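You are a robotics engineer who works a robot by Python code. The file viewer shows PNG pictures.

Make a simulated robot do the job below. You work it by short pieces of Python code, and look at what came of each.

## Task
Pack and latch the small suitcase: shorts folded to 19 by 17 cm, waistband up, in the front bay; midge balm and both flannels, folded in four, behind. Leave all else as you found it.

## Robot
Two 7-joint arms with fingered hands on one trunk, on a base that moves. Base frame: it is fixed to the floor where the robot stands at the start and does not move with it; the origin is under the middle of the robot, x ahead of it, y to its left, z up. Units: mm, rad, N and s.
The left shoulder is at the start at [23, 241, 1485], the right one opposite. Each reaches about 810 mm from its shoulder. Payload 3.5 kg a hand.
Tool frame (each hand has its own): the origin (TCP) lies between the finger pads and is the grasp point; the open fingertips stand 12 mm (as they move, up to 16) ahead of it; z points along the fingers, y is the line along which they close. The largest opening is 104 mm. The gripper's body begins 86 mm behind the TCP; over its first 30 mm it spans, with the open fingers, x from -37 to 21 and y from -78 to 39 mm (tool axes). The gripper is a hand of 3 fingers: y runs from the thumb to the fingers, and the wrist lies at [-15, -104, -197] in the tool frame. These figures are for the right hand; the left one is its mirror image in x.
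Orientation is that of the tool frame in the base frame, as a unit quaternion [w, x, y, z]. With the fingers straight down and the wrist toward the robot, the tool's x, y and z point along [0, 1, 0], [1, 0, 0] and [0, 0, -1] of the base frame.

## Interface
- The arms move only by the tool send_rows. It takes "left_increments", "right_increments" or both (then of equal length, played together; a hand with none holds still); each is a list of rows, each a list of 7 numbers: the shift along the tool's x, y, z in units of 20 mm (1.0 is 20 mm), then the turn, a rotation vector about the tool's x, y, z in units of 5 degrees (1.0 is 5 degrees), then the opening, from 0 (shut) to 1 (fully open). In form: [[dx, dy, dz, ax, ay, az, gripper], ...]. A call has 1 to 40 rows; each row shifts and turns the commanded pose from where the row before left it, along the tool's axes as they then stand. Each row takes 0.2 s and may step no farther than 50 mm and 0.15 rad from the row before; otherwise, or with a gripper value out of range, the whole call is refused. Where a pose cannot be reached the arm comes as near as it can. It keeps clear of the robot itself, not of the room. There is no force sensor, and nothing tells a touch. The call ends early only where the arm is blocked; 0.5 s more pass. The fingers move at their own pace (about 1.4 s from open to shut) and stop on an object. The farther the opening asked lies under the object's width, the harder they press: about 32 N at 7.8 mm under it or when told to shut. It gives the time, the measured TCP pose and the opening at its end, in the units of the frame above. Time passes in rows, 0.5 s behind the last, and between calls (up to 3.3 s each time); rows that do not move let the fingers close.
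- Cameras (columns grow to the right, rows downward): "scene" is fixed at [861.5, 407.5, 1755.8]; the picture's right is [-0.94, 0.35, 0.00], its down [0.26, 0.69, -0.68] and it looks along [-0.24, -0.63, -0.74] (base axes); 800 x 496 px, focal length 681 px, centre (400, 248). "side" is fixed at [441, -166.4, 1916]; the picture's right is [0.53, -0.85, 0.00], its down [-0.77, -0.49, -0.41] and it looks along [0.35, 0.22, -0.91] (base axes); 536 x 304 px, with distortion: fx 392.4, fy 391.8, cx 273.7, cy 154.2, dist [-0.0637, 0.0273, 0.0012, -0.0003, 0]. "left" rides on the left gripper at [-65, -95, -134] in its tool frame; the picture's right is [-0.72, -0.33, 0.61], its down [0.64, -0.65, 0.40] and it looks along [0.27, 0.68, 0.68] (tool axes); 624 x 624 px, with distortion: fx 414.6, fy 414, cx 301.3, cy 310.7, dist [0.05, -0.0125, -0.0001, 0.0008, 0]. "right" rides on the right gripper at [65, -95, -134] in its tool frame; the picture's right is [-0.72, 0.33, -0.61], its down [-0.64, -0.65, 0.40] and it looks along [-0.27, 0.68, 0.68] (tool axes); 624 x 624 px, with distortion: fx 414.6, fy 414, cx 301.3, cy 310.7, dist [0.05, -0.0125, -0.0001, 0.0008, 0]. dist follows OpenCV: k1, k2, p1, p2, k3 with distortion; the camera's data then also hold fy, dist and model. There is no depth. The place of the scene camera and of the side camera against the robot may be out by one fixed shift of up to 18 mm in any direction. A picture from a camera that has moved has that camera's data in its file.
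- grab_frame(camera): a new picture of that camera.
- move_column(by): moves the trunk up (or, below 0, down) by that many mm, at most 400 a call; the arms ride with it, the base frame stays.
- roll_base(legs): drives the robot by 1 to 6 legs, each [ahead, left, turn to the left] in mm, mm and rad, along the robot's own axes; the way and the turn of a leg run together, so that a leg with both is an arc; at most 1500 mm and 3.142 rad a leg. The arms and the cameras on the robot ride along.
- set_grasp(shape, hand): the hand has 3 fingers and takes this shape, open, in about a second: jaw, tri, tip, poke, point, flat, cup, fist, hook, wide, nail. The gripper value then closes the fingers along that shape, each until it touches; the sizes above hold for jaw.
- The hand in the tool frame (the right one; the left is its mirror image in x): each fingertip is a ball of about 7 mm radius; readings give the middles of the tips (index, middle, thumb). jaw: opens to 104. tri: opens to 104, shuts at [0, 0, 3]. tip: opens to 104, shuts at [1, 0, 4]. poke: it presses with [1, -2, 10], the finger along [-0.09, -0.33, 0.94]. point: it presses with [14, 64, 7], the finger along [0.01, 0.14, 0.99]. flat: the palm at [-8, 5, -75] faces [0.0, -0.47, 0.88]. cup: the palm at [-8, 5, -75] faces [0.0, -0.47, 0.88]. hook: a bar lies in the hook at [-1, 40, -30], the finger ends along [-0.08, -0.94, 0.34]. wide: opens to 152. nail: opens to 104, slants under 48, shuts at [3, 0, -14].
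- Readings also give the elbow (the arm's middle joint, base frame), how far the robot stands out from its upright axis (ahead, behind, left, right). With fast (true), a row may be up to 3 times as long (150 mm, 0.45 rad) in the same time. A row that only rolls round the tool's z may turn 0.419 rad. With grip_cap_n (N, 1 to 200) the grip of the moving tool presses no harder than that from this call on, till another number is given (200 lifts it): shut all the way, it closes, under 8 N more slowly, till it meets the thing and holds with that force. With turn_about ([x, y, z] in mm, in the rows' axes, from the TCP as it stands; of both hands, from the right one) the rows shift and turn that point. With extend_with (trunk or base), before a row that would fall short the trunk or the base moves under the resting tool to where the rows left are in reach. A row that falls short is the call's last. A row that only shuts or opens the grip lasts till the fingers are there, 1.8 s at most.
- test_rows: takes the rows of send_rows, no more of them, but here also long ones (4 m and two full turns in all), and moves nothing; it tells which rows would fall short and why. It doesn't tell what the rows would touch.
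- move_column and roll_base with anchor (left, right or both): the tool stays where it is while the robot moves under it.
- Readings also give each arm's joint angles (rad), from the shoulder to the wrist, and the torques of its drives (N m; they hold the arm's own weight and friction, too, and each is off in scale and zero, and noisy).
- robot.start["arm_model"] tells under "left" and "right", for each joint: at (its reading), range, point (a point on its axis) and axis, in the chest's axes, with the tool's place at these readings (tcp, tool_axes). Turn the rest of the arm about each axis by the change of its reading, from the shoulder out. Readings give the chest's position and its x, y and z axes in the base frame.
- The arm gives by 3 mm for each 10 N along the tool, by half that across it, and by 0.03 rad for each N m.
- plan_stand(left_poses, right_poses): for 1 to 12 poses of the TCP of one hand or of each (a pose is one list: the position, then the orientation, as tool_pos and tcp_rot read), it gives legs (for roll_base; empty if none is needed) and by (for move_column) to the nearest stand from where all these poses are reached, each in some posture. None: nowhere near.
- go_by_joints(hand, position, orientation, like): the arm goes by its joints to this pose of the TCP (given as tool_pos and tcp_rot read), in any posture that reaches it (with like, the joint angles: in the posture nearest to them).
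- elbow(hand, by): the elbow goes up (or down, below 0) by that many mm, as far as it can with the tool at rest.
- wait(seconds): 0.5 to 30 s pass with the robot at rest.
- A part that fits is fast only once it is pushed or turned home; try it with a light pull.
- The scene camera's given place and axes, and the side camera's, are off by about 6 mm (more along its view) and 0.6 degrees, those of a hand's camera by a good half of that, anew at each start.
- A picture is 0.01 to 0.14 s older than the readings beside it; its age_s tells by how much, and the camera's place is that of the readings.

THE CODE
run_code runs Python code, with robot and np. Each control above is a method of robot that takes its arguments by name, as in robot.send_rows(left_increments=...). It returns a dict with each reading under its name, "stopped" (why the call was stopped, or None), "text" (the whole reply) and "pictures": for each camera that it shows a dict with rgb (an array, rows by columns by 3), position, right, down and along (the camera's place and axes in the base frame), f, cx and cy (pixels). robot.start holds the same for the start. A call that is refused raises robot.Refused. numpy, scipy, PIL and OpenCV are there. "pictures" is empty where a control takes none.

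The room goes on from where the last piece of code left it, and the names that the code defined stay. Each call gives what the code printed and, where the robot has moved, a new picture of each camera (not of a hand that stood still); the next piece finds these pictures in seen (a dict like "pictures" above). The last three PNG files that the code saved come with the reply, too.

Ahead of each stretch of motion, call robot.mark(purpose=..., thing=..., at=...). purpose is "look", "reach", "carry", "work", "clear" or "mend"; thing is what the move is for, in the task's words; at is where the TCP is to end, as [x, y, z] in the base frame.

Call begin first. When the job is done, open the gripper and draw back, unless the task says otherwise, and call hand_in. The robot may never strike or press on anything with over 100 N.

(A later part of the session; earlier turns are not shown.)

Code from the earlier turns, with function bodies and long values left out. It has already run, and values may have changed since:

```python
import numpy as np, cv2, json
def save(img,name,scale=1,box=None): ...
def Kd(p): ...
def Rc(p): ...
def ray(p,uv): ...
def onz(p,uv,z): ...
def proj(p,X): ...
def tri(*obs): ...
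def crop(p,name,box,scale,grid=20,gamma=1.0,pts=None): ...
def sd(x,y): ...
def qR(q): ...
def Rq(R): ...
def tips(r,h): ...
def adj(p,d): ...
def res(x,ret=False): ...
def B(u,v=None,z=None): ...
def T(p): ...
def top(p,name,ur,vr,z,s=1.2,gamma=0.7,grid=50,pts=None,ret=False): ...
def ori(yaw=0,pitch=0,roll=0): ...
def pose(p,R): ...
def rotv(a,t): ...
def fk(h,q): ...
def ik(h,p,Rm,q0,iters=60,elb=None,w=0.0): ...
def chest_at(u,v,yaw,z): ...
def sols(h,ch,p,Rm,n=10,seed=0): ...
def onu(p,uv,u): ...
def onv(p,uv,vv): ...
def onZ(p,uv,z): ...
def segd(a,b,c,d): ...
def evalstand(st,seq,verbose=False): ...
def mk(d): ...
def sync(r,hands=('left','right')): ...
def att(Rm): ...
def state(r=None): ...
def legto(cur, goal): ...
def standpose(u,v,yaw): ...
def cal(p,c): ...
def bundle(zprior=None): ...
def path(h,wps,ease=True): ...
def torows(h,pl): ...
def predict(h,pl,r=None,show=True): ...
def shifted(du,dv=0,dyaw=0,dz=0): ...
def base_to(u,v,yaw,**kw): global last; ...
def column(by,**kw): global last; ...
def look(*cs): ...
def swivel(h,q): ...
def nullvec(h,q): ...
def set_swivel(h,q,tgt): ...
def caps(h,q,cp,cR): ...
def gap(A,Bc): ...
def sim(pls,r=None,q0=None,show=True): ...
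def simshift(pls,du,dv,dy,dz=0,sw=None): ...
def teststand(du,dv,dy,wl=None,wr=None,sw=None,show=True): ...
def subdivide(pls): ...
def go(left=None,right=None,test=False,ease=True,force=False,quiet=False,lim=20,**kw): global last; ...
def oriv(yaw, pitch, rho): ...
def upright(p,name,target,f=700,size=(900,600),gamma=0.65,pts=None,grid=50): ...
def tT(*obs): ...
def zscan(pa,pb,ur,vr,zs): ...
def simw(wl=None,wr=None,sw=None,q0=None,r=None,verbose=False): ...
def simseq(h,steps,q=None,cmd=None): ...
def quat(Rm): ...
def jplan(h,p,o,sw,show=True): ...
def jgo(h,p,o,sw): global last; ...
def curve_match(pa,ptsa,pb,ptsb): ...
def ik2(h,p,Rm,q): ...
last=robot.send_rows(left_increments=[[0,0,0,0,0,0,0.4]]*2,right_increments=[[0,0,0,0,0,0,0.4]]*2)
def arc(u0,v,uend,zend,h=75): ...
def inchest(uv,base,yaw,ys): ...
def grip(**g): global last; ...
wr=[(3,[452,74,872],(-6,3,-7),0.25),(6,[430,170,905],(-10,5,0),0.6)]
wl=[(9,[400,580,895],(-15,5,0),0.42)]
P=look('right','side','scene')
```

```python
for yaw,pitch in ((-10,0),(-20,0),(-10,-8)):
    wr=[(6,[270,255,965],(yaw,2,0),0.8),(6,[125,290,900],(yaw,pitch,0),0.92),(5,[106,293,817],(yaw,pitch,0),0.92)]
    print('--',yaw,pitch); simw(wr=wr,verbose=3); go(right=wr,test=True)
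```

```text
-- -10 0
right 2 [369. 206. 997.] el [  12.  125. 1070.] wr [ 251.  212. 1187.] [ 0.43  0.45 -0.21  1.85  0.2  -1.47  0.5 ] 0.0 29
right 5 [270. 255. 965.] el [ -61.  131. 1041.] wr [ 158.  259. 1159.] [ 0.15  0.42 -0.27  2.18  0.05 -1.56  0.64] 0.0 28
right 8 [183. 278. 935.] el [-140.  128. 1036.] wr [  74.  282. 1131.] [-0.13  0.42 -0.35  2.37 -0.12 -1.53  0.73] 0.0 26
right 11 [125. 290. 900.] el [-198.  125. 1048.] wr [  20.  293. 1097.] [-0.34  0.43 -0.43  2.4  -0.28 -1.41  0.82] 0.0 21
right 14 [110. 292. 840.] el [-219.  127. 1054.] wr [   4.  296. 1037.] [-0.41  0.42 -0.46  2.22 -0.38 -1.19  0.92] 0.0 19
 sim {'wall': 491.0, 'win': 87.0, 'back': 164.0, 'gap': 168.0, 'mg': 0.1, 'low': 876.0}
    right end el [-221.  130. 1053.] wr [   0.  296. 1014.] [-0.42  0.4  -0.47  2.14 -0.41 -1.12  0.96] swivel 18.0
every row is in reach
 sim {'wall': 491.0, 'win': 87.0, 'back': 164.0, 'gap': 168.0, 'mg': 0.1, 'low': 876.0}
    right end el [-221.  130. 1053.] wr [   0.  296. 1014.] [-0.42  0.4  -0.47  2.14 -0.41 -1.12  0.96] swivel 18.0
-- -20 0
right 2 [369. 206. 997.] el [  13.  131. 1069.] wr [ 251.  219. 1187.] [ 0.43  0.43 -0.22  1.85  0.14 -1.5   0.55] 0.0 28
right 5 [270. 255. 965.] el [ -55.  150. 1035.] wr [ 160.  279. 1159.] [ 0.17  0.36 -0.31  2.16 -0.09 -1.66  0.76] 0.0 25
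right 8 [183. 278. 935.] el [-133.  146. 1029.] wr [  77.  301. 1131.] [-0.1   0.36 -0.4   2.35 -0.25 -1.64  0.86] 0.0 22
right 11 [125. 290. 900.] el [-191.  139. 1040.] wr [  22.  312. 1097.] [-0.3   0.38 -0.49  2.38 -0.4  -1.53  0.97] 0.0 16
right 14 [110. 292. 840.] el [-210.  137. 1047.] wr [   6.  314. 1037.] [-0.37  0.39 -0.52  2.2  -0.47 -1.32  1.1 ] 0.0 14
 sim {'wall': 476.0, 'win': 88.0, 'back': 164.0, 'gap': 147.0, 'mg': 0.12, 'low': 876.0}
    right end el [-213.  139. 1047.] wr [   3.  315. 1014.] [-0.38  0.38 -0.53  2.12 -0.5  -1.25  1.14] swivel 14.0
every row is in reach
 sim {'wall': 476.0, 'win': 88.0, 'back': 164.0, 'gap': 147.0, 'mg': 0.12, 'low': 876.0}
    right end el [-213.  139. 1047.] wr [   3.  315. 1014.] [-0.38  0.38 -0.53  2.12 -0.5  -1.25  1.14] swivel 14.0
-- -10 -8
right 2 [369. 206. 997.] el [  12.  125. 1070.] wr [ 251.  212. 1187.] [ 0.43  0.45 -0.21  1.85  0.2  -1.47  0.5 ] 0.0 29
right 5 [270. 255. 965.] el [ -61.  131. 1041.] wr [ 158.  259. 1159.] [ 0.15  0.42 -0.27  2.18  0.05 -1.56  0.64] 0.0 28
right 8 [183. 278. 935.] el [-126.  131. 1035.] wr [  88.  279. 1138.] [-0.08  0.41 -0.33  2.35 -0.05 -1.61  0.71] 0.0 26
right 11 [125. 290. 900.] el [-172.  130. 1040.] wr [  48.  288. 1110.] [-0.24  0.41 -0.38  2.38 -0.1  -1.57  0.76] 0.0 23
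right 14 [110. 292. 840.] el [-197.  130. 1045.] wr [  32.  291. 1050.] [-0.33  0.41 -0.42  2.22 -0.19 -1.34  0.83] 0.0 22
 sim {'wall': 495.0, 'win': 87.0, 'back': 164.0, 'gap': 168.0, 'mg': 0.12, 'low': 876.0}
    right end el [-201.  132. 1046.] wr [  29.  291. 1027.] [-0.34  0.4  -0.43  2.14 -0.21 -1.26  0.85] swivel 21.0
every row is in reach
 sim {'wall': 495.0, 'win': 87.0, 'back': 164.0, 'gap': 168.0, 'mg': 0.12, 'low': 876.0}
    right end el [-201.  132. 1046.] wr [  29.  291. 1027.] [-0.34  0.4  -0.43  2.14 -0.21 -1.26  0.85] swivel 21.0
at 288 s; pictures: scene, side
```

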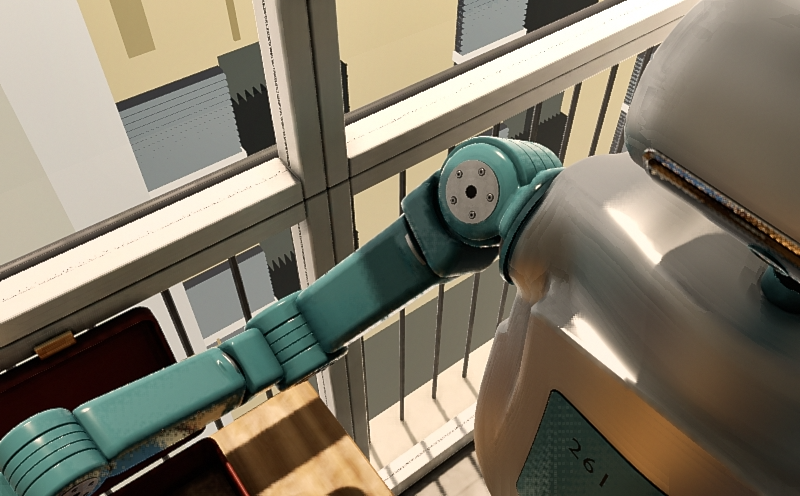

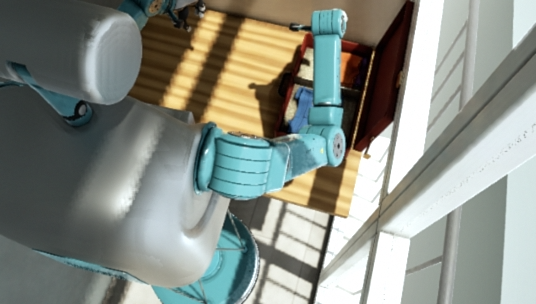

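```python
for yaw,pitch in ((20,0),(20,-4)):
    wr=[(6,[270,262,965],(5,2,0),0.8),(6,[122,294,905],(yaw,pitch,0),0.84),(5,[106,293,817],(yaw,pitch,0),0.84)]
    print('--',yaw,pitch); simw(wr=wr,verbose=3); go(right=wr,test=True)
```

```text
-- 20 0
right 2 [369. 210. 997.] el [  10.  119. 1073.] wr [ 251.  204. 1187.] [ 0.42  0.47 -0.2   1.85  0.28 -1.43  0.42] 0.0 31
right 5 [270. 262. 965.] el [ -63.  109. 1051.] wr [ 161.  237. 1159.] [ 0.14  0.5  -0.24  2.17  0.27 -1.44  0.44] 0.0 33
right 8 [181. 284. 938.] el [-140.   90. 1055.] wr [  79.  246. 1133.] [-0.16  0.55 -0.27  2.38  0.21 -1.34  0.43] 0.0 36
right 11 [122. 294. 905.] el [-189.   71. 1076.] wr [  29.  244. 1102.] [-0.37  0.62 -0.31  2.41  0.16 -1.16  0.39] 0.0 41
right 14 [109. 293. 842.] el [-210.   82. 1075.] wr [  16.  243. 1039.] [-0.43  0.57 -0.35  2.22  0.07 -0.93  0.38] 0.0 40
 sim {'wall': 544.0, 'win': 34.0, 'back': 164.0, 'gap': 189.0, 'mg': 0.08, 'low': 876.0}
    right end el [-213.   88. 1072.] wr [  13.  243. 1014.] [-0.44  0.55 -0.36  2.14  0.04 -0.85  0.37] swivel 40.0
every row is in reach
 sim {'wall': 544.0, 'win': 34.0, 'back': 164.0, 'gap': 189.0, 'mg': 0.08, 'low': 876.0}
    right end el [-213.   88. 1072.] wr [  13.  243. 1014.] [-0.44  0.55 -0.36  2.14  0.04 -0.85  0.37] swivel 40.0
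-- 20 -4
right 2 [369. 210. 997.] el [  10.  119. 1073.] wr [ 251.  204. 1187.] [ 0.42  0.47 -0.2   1.85  0.28 -1.43  0.42] 0.0 31
right 5 [270. 262. 965.] el [ -63.  109. 1051.] wr [ 161.  237. 1159.] [ 0.14  0.5  -0.24  2.17  0.27 -1.44  0.44] 0.0 33
right 8 [181. 284. 938.] el [-131.   92. 1054.] wr [  85.  248. 1137.] [-0.12  0.55 -0.28  2.37  0.23 -1.39  0.43] 0.0 36
right 11 [122. 294. 905.] el [-173.   75. 1070.] wr [  42.  249. 1109.] [-0.3   0.61 -0.32  2.4   0.21 -1.27  0.38] 0.0 40
right 14 [109. 293. 842.] el [-196.   84. 1070.] wr [  29.  248. 1046.] [-0.38  0.57 -0.37  2.22  0.12 -1.04  0.37] 0.0 39
 sim {'wall': 542.0, 'win': 38.0, 'back': 164.0, 'gap': 189.0, 'mg': 0.09, 'low': 876.0}
    right end el [-200.   89. 1067.] wr [  26.  248. 1021.] [-0.38  0.55 -0.38  2.14  0.09 -0.96  0.36] swivel 39.0
every row is in reach
 sim {'wall': 542.0, 'win': 38.0, 'back': 164.0, 'gap': 189.0, 'mg': 0.09, 'low': 876.0}
    right end el [-200.   89. 1067.] wr [  26.  248. 1021.] [-0.38  0.55 -0.38  2.14  0.09 -0.96  0.36] swivel 39.0
at 288 s; pictures: scene, side
```

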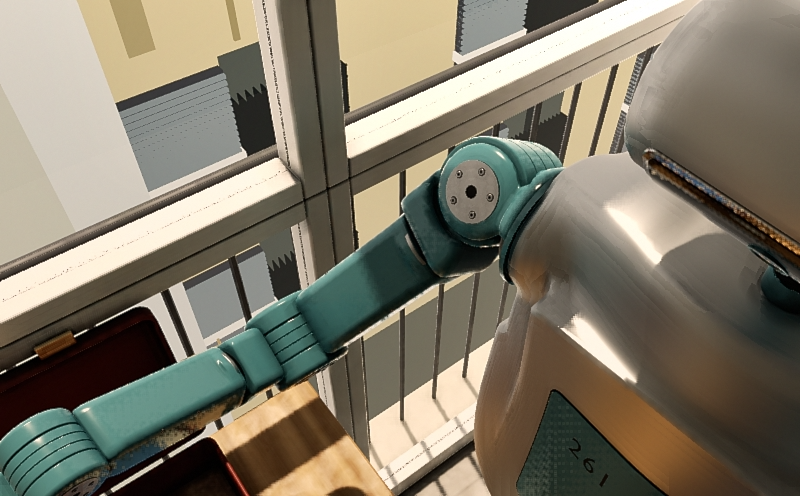

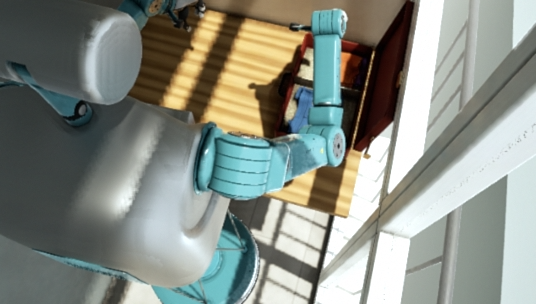

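```python
go(right=[(7,[235,272,950],(6,2,0),0.84)])
P=look('right','side','scene')
Ps1=P
upright(P['right'],'a.png',[300,160,840],f=700,gamma=0.5)
top(P['right'],'b.png',(130,450),(20,330),850,s=2.5,gamma=0.55)
```

```text
t 289.8 stopped None base [-176.52  477.6 ] yaw 3.4 chest z 1317.3 out [646.0, 240.0, 323.0, 446.0]
  left [ 400.6  581.3 1004.1] cmd [ 401.6  580.4 1002.1] att [-15.    5.3   0.2] w 43.1 el [  55.  756. 1096.] q [ 0.73  0.1  -0.55  1.5   0.26 -1.3   0.26]
     tips [[427.0, 567.7, 1002.8], [431.5, 584.1, 1003.2], [372.4, 588.8, 999.0]]
  right [234.4 272.7 952.8] cmd [235. 272. 950.] att [5.8 2.2 0.1] w 87.5 el [ -98.  110. 1045.] q [ 0.02  0.49 -0.26  2.26  0.21 -1.42  0.46]
     tips [[284.7, 284.2, 950.4], [285.9, 267.1, 950.6], [183.4, 267.5, 948.3]]
at 290 s; pictures: scene, right, side, a.png, b.png
```

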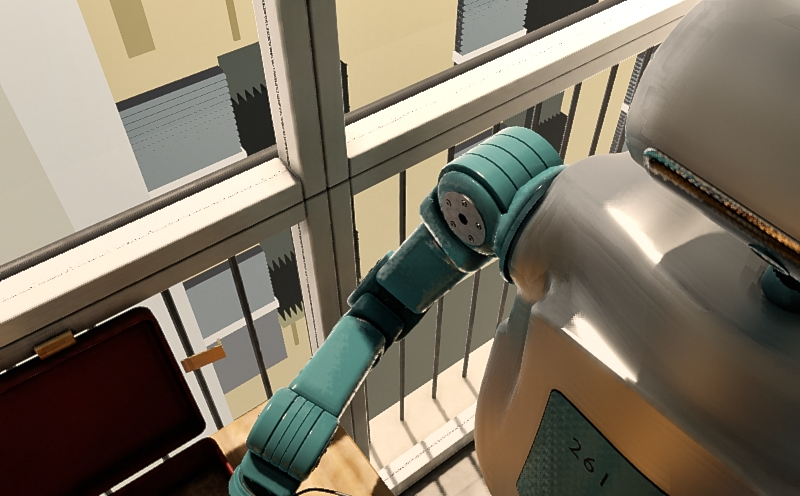

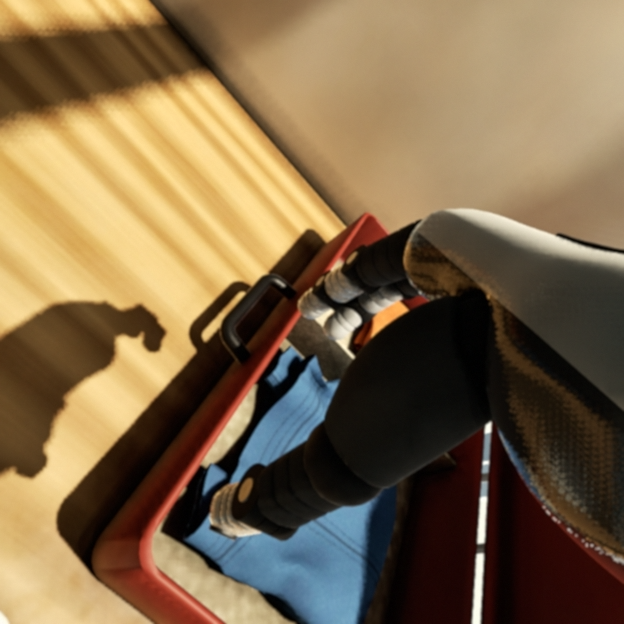

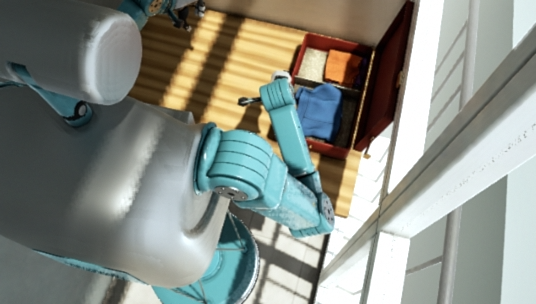

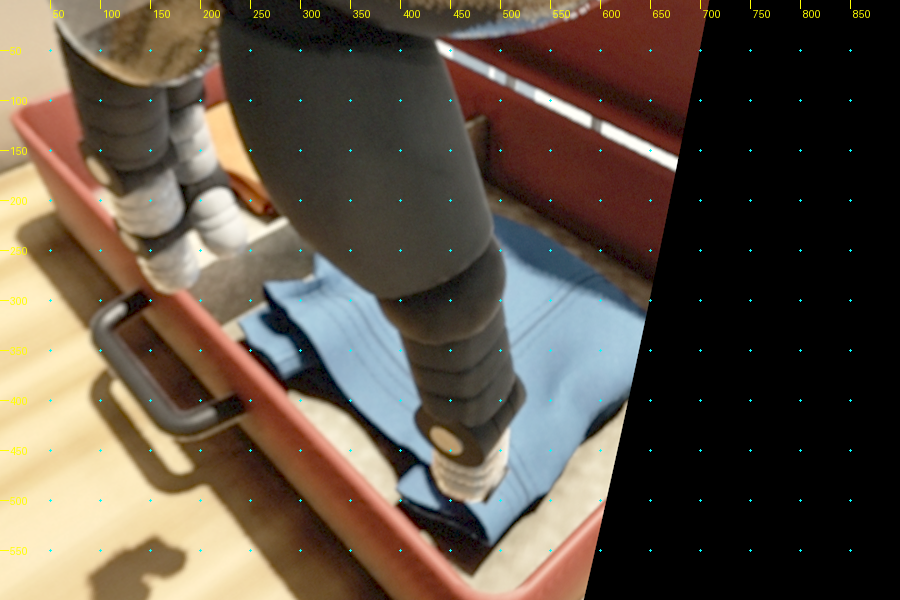

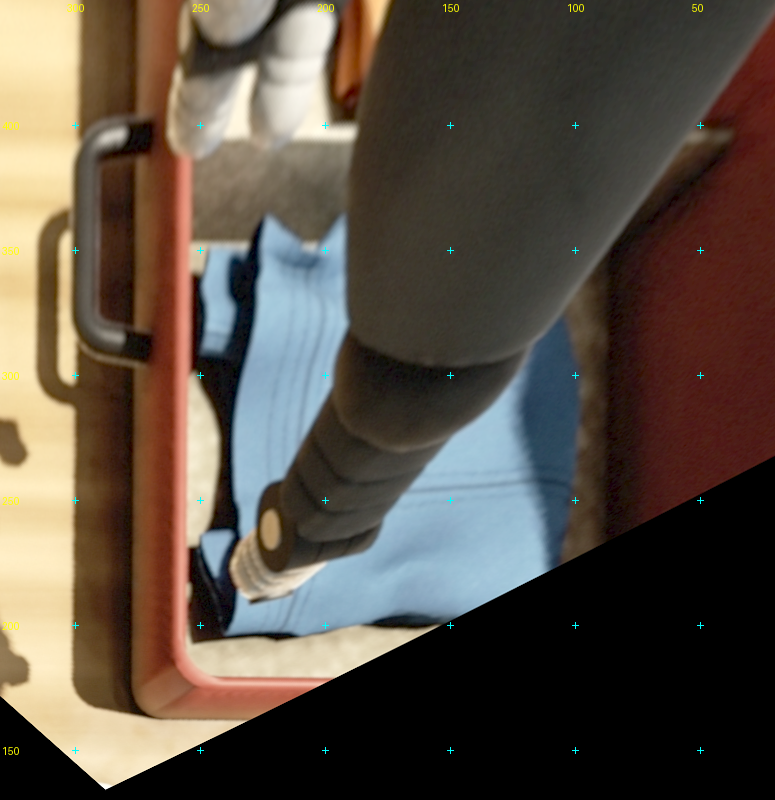

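```python
go(right=[(6,[116,294,895],(20,-3,0),0.84)])
P=look('right','side','scene')
Pb1=P
top(P['right'],'a.png',(20,230),(200,400),827,s=3.5,gamma=0.9,grid=25)
crop(Ps1['side'],'b.png',(270,20,380,170),6,gamma=0.6)
```

```text
t 291.3 stopped None base [-176.52  477.6 ] yaw 3.4 chest z 1317.2 out [646.0, 240.0, 323.0, 475.0]
  left [ 400.7  581.3 1004.1] cmd [ 401.6  580.4 1002.1] att [-15.    5.3   0.2] w 43.1 el [  55.  756. 1096.] q [ 0.73  0.1  -0.55  1.5   0.26 -1.3   0.26]
     tips [[427.1, 567.7, 1002.8], [431.6, 584.2, 1003.2], [372.6, 588.9, 999.0]]
  right [118.2 293.9 897.6] cmd [116. 294. 895.] att [19.6 -2.9  0.1] w 87.5 el [-183.   76. 1068.] q [-0.34  0.6  -0.32  2.4   0.18 -1.21  0.38]
     tips [[163.9, 317.0, 890.8], [169.2, 300.8, 891.0], [69.7, 276.7, 897.6]]
at 291 s; pictures: scene, right, side, a.png, b.png
```

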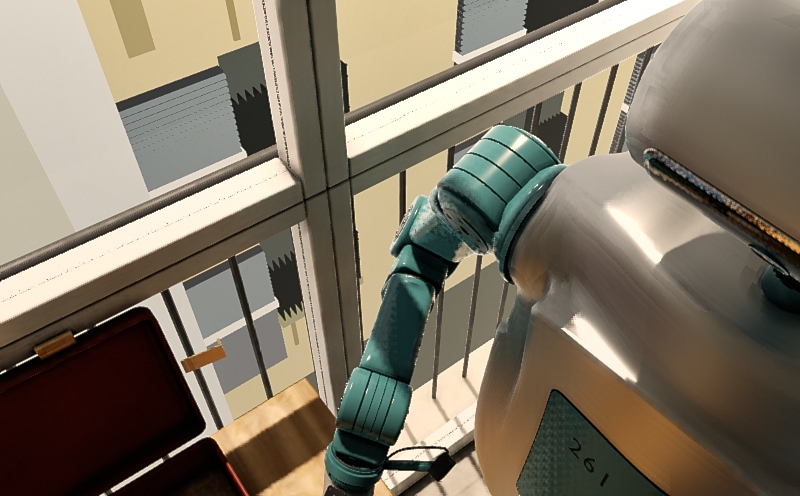

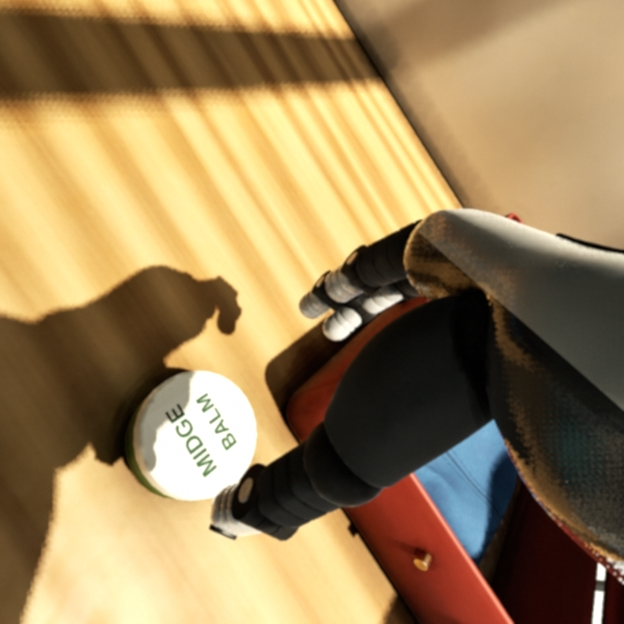

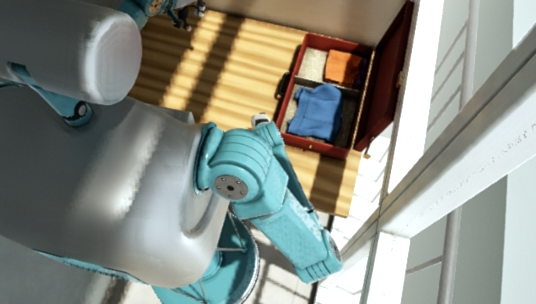

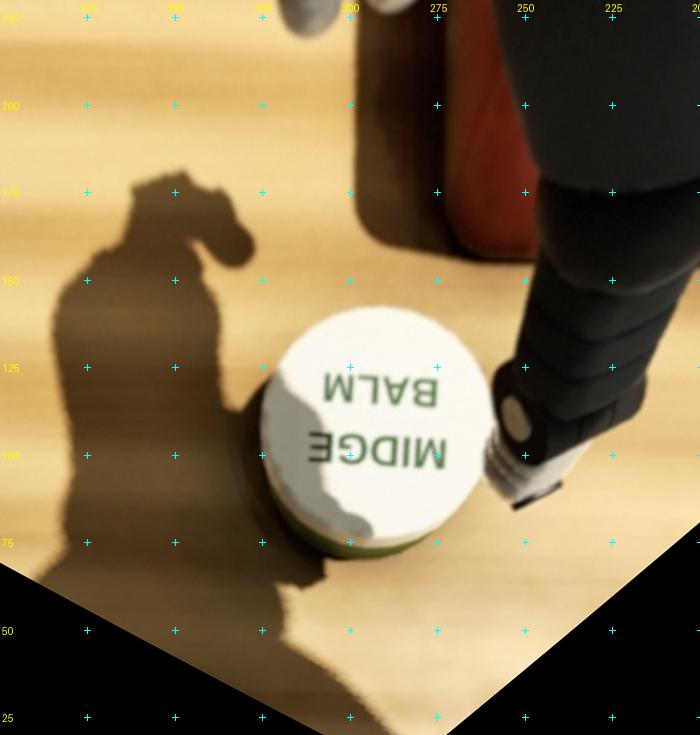

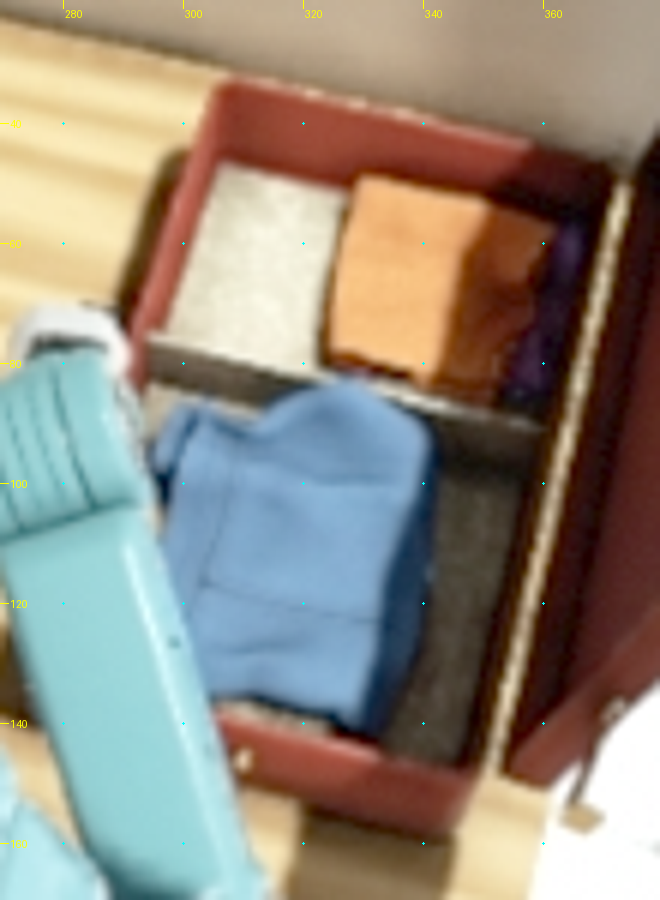

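```python
go(right=[(3,[108,293.5,852],(20,-1,0),0.84),(4,[107.5,293.5,814],(20,0,0),0.84)])
grip(right=0.5,grip_cap_n=15)
grip(right=0.5)
state()
P=look('right')
upright(P['right'],'a.png',[108,293,820],f=900,gamma=0.7)
```

```text
t 293.2 stopped None base [-176.52  477.6 ] yaw 3.4 chest z 1317.3 out [646.0, 240.0, 323.0, 458.0]
  left [ 400.7  581.3 1004.1] cmd [ 401.6  580.4 1002.1] att [-15.    5.3   0.2] w 43.1 el [  55.  756. 1096.] q [ 0.73  0.1  -0.55  1.5   0.26 -1.3   0.26]
     tips [[427.1, 567.7, 1002.8], [431.6, 584.2, 1003.2], [372.6, 588.9, 999.0]]
  right [108.1 295.9 815.7] cmd [107.5 293.5 814. ] att [19.6  0.1  0.3] w 87.3 el [-210.   91. 1069.] q [-0.43  0.54 -0.36  2.13  0.04 -0.85  0.37]
     tips [[154.1, 319.1, 811.5], [159.3, 302.8, 811.6], [59.7, 278.7, 813.0]]
t 294.5 None {'right': 55.5}
t 294.7 None {'right': 55.1}
t 294.7 stopped None base [-176.52  477.6 ] yaw 3.4 chest z 1317.2 out [646.0, 240.0, 323.0, 458.0]
  left [ 400.7  581.2 1004.1] cmd [ 401.6  580.4 1002.1] att [-15.    5.3   0.2] w 43.1 el [  55.  756. 1096.] q [ 0.73  0.1  -0.55  1.5   0.26 -1.3   0.26]
     tips [[427.1, 567.6, 1002.8], [431.6, 584.1, 1003.2], [372.5, 588.8, 999.0]]
  right [107.9 295.9 815.5] cmd [107.5 293.5 814. ] att [19.6  0.1  0.3] w 55.1 el [-210.   91. 1069.] q [-0.43  0.54 -0.36  2.13  0.04 -0.85  0.37]
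     tips [[140.4, 313.1, 811.8], [144.5, 297.2, 811.8], [75.3, 283.7, 812.7]]
at 295 s; pictures: scene, right, side, a.png
```

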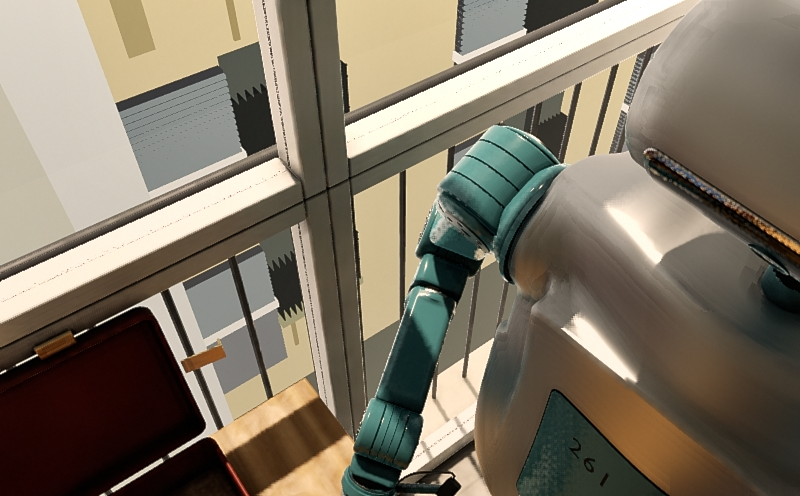

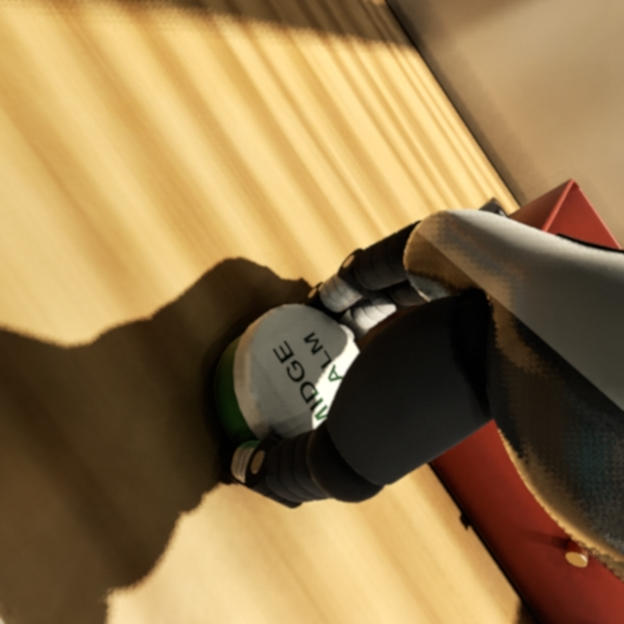

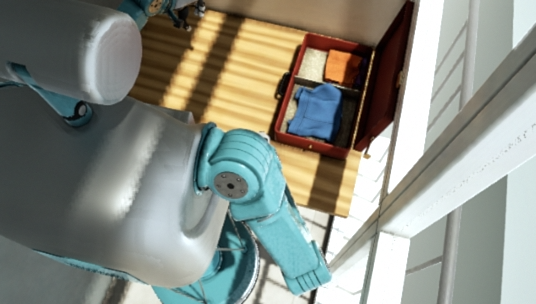

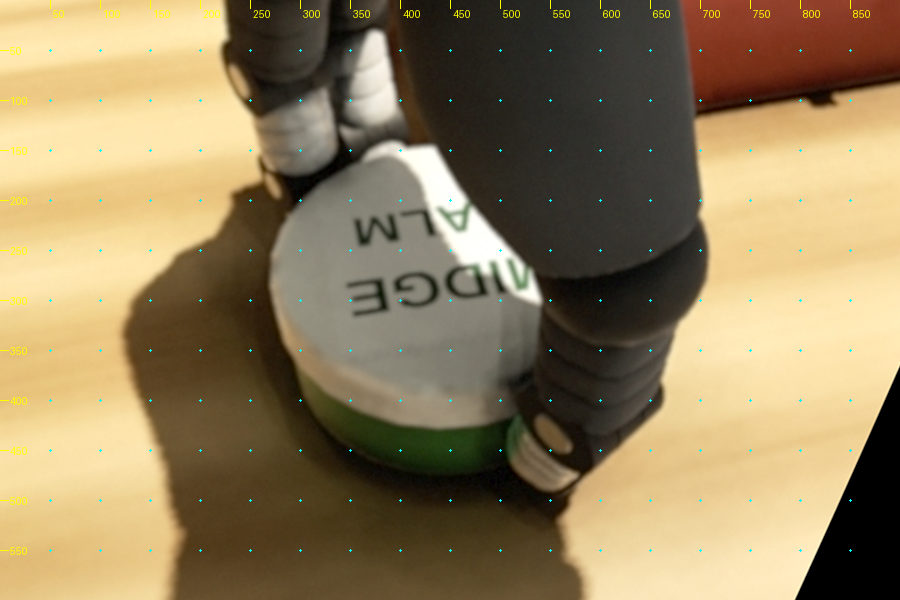

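```python
Pb2=P
from PIL import Image
for z in (827,833):
    a=top(Pb1['right'],None,(60,160),(245,345),z,s=4.5,gamma=1.2,grid=25); b=top(Pb2['right'],None,(60,160),(245,345),z,s=4.5,gamma=0.8,grid=25)
    im=Image.new('RGB',(a.width*2,a.height)); im.paste(a,(0,0)); im.paste(b,(a.width,0)); im.save('a.png' if z==827 else 'b.png')
```

```text
at 295 s; pictures: a.png, b.png
```

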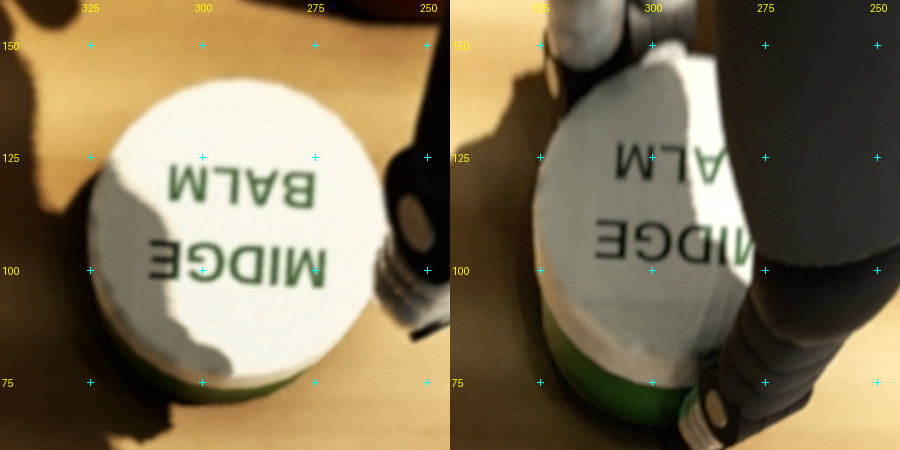

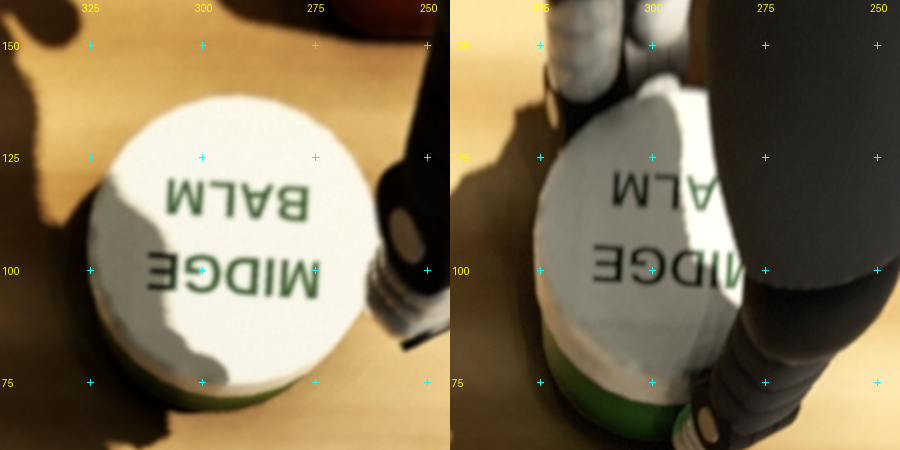

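```python
g=0.4
wr=[(4,[108,295,880],(19,0,0),g),(3,[150,285,918],(14,0,0),g),(8,[400,228,925],(3,0,0),g),(3,[462,219,905],(0,0,0),g)]
simw(wr=wr+[(6,[464,219,819],(0,0,0),g)],verbose=2)
go(right=wr,test=True)
go(right=wr+[(6,[464,219,819],(0,0,0),g)],test=True)
```

```text
right 1 [108. 294. 840.] el [-213.   85. 1074.] wr [  14.  245. 1037.] [-0.44  0.56 -0.35  2.22  0.06 -0.93  0.38] 0.0 39
right 3 [108. 295. 880.] el [-210.   79. 1077.] wr [  14.  247. 1077.] [-0.44  0.58 -0.32  2.36  0.09 -1.06  0.39] 0.0 39
right 5 [131. 290. 910.] el [-189.   84. 1067.] wr [  34.  247. 1108.] [-0.35  0.57 -0.28  2.42  0.13 -1.22  0.42] 0.0 37
right 7 [172. 280. 920.] el [-154.   91. 1056.] wr [  73.  243. 1117.] [-0.21  0.55 -0.26  2.35  0.19 -1.29  0.42] 0.0 36
right 9 [234. 265. 922.] el [-103.   99. 1050.] wr [ 133.  233. 1120.] [-0.01  0.52 -0.25  2.17  0.27 -1.31  0.39] 0.0 36
right 11 [305. 248. 924.] el [ -45.  111. 1054.] wr [ 204.  219. 1121.] [ 0.21  0.49 -0.26  1.92  0.34 -1.29  0.33] 0.0 34
right 13 [373. 233. 925.] el [   8.  128. 1067.] wr [ 270.  209. 1122.] [ 0.41  0.44 -0.28  1.64  0.36 -1.23  0.27] 0.0 32
right 15 [427. 224. 922.] el [  51.  148. 1086.] wr [ 323.  205. 1119.] [ 0.59  0.38 -0.3   1.36  0.34 -1.15  0.23] 0.0 30
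right 17 [462. 219. 905.] el [  80.  167. 1103.] wr [ 358.  204. 1102.] [ 0.71  0.32 -0.32  1.09  0.32 -1.03  0.2 ] 0.0 28
right 19 [463. 219. 875.] el [  82.  175. 1102.] wr [ 359.  204. 1072.] [ 0.71  0.3  -0.33  0.97  0.32 -0.92  0.18] 0.0 27
right 21 [464. 219. 837.] el [  89.  188. 1105.] wr [ 359.  204. 1035.] [ 0.74  0.26 -0.34  0.78  0.32 -0.77  0.15] 0.0 27
right 23 [464. 219. 819.] el [  96.  196. 1111.] wr [ 359.  204. 1016.] [ 0.77  0.23 -0.34  0.65  0.33 -0.68  0.11] 0.2 26
 sim {'wall': 544.0, 'win': 42.0, 'back': 121.0, 'gap': 204.0, 'mg': 0.1, 'low': 878.0}
    right end el [  96.  196. 1111.] wr [ 359.  204. 1016.] [ 0.77  0.23 -0.34  0.65  0.33 -0.68  0.11] swivel 26.0
every row is in reach
 sim {'wall': 544.0, 'win': 42.0, 'back': 123.0, 'gap': 204.0, 'mg': 0.1, 'low': 881.0}
    right end el [  80.  168. 1103.] wr [ 358.  204. 1102.] [ 0.71  0.32 -0.32  1.09  0.32 -1.03  0.2 ] swivel 28.0
every row is in reach
 sim {'wall': 544.0, 'win': 42.0, 'back': 121.0, 'gap': 204.0, 'mg': 0.1, 'low': 878.0}
    right end el [  96.  196. 1111.] wr [ 359.  204. 1016.] [ 0.77  0.23 -0.34  0.65  0.33 -0.68  0.11] swivel 26.0
at 295 s; pictures: scene, side
```

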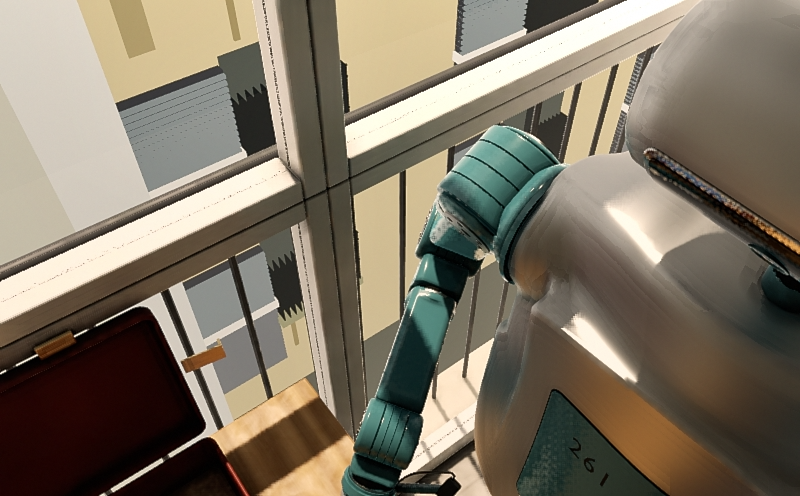

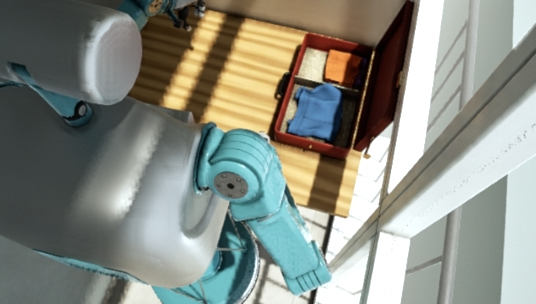

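```python
robot.mark(purpose='carry',thing='midge balm',at=B([473,218,820]).tolist())
g=0.4
go(right=[(1,None,None,g),(4,[108,295,882],(19,0,0),g),(3,[150,285,918],(14,0,0),g),(8,[405,226,922],(3,0,0),g),(4,[471,218,890],(0,0,0),g)])
P=look('right','side')
Pb3=P
top(P['right'],'a.png',(380,600),(120,300),807,s=3.5,gamma=0.6,grid=25)
```

```text
t 299.1 stopped None base [-176.52  477.6 ] yaw 3.4 chest z 1317.2 out [700.0, 240.0, 323.0, 383.0]
  left [ 400.8  581.2 1004.1] cmd [ 401.6  580.4 1002.1] att [-15.    5.3   0.2] w 43.1 el [  55.  756. 1096.] q [ 0.73  0.1  -0.55  1.5   0.26 -1.3   0.26]
     tips [[427.2, 567.6, 1002.8], [431.7, 584.1, 1003.2], [372.6, 588.8, 999.0]]
  right [472.6 218.6 892.1] cmd [471. 218. 890.] att [-0.2  0.1 -0.3] w 54.8 el [  93.  177. 1106.] q [ 0.75  0.29 -0.32  0.96  0.31 -0.95  0.17]
     tips [[509.1, 223.6, 888.3], [508.8, 206.9, 887.4], [438.5, 218.3, 888.6]]
at 299 s; pictures: scene, right, side, a.png
```

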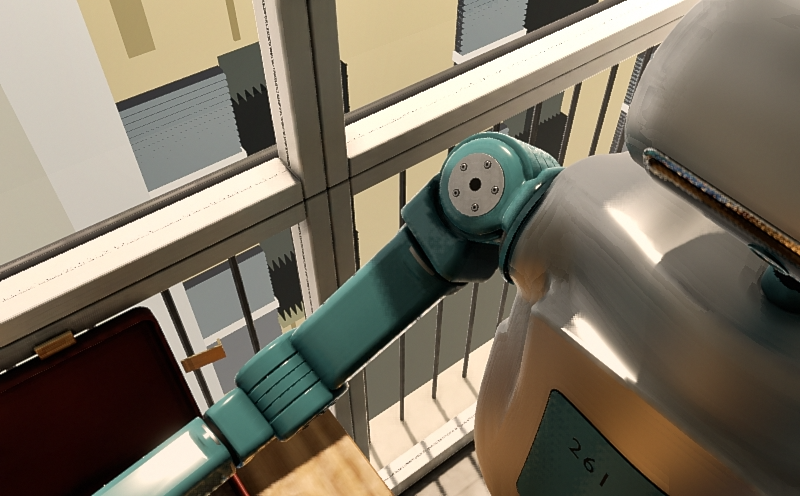

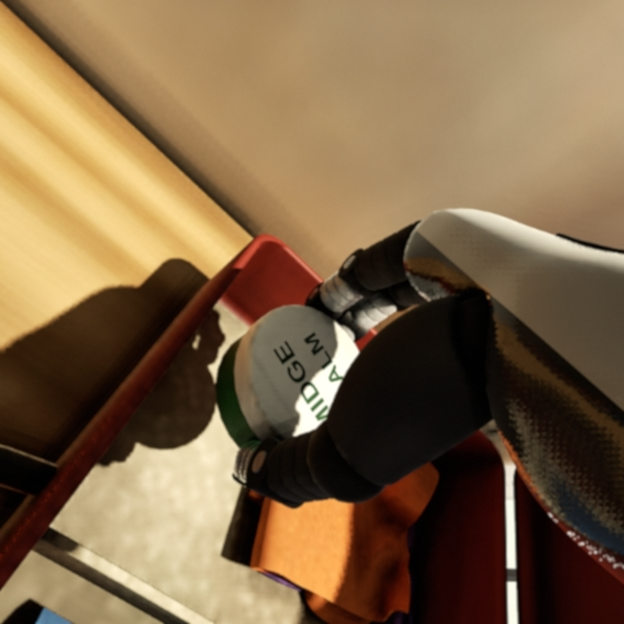

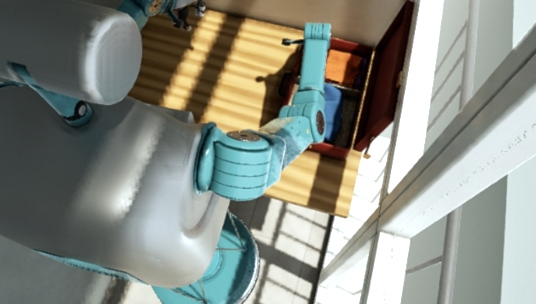

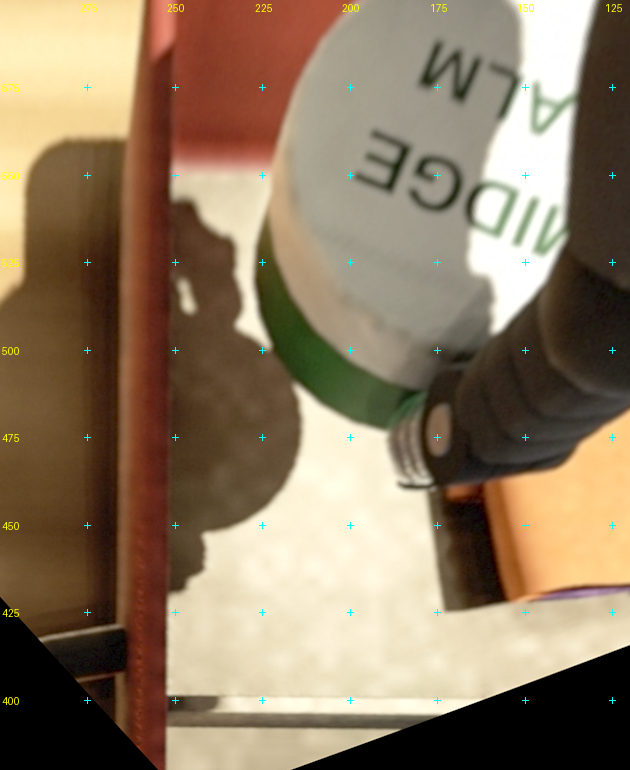

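```python
go(right=[(4,[472,220.5,840],(0,0,0),g),(4,[472,221,818.5],(0,0,0),g)])
P=look('right')
upright(P['right'],'a.png',[473,221,820],f=900,gamma=0.55)
```

```text
t 301.9 stopped None base [-176.52  477.6 ] yaw 3.4 chest z 1317.2 out [699.0, 240.0, 323.0, 359.0]
  left [ 400.7  581.2 1004.1] cmd [ 401.6  580.4 1002.1] att [-15.    5.3   0.2] w 43.1 el [  55.  756. 1096.] q [ 0.73  0.1  -0.55  1.5   0.26 -1.3   0.26]
     tips [[427.1, 567.6, 1002.8], [431.6, 584.1, 1003.2], [372.5, 588.8, 999.0]]
  right [472.7 220.5 821. ] cmd [472.  221.  818.5] att [-0.1  0.4  0. ] w 54.8 el [ 105.  203. 1121.] q [ 0.82  0.21 -0.33  0.56  0.34 -0.64  0.09]
     tips [[509.1, 225.7, 817.5], [508.9, 209.0, 816.5], [438.6, 220.2, 817.4]]
at 302 s; pictures: scene, right, side, a.png
```

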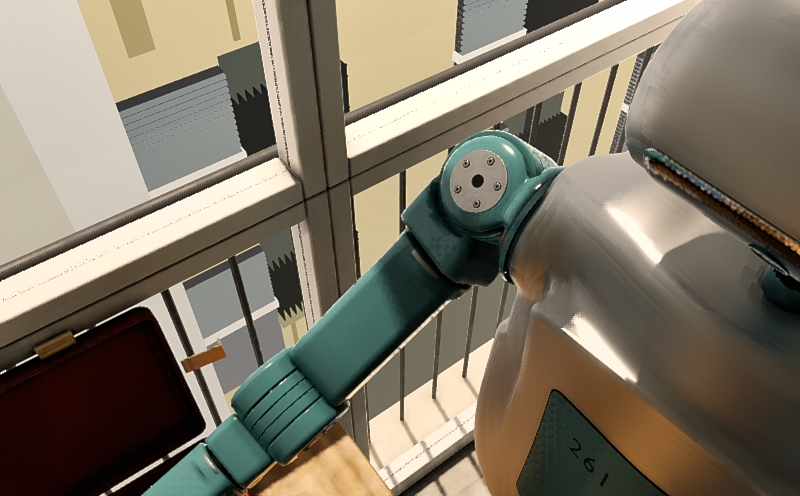

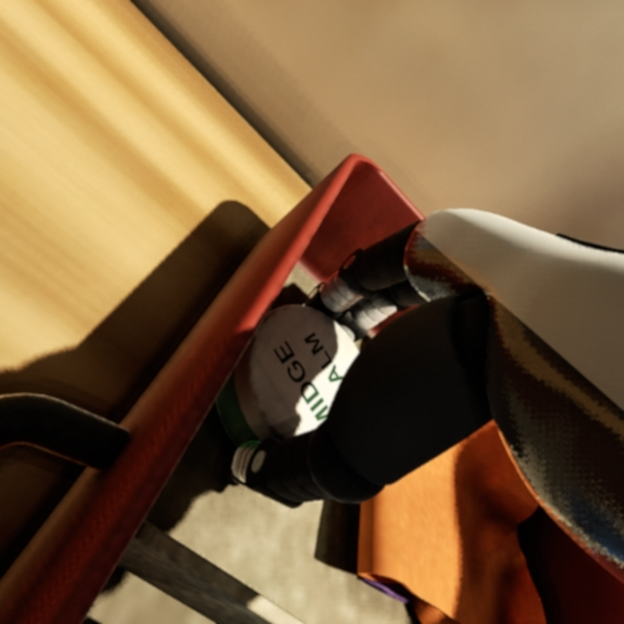

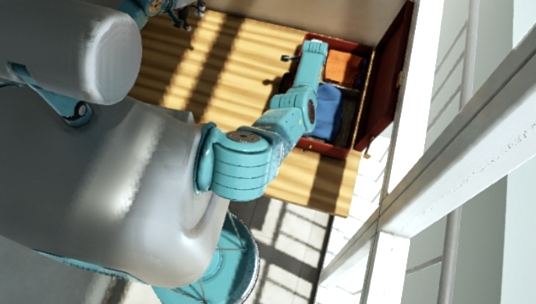

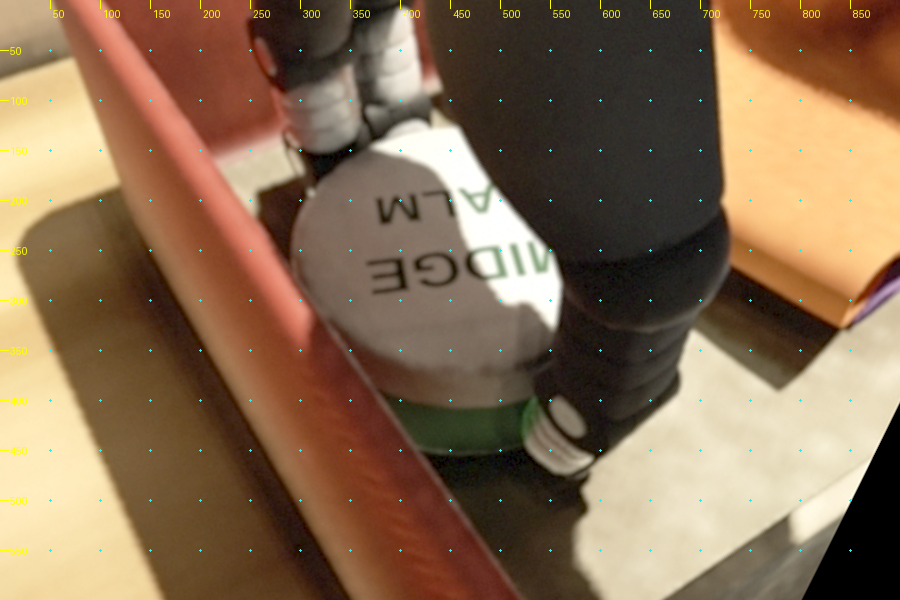

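```python
crop(Pb1['scene'],'a.png',(0,290,250,470),4,gamma=0.45,grid=20)
crop(Pb1['side'],'b.png',(340,0,440,170),6,gamma=0.5,grid=10)
crop(Pb1['scene'],'c.png',(20,315,100,375),11,gamma=0.5,grid=10)
```

```text
at 302 s; pictures: a.png, b.png, c.png
```

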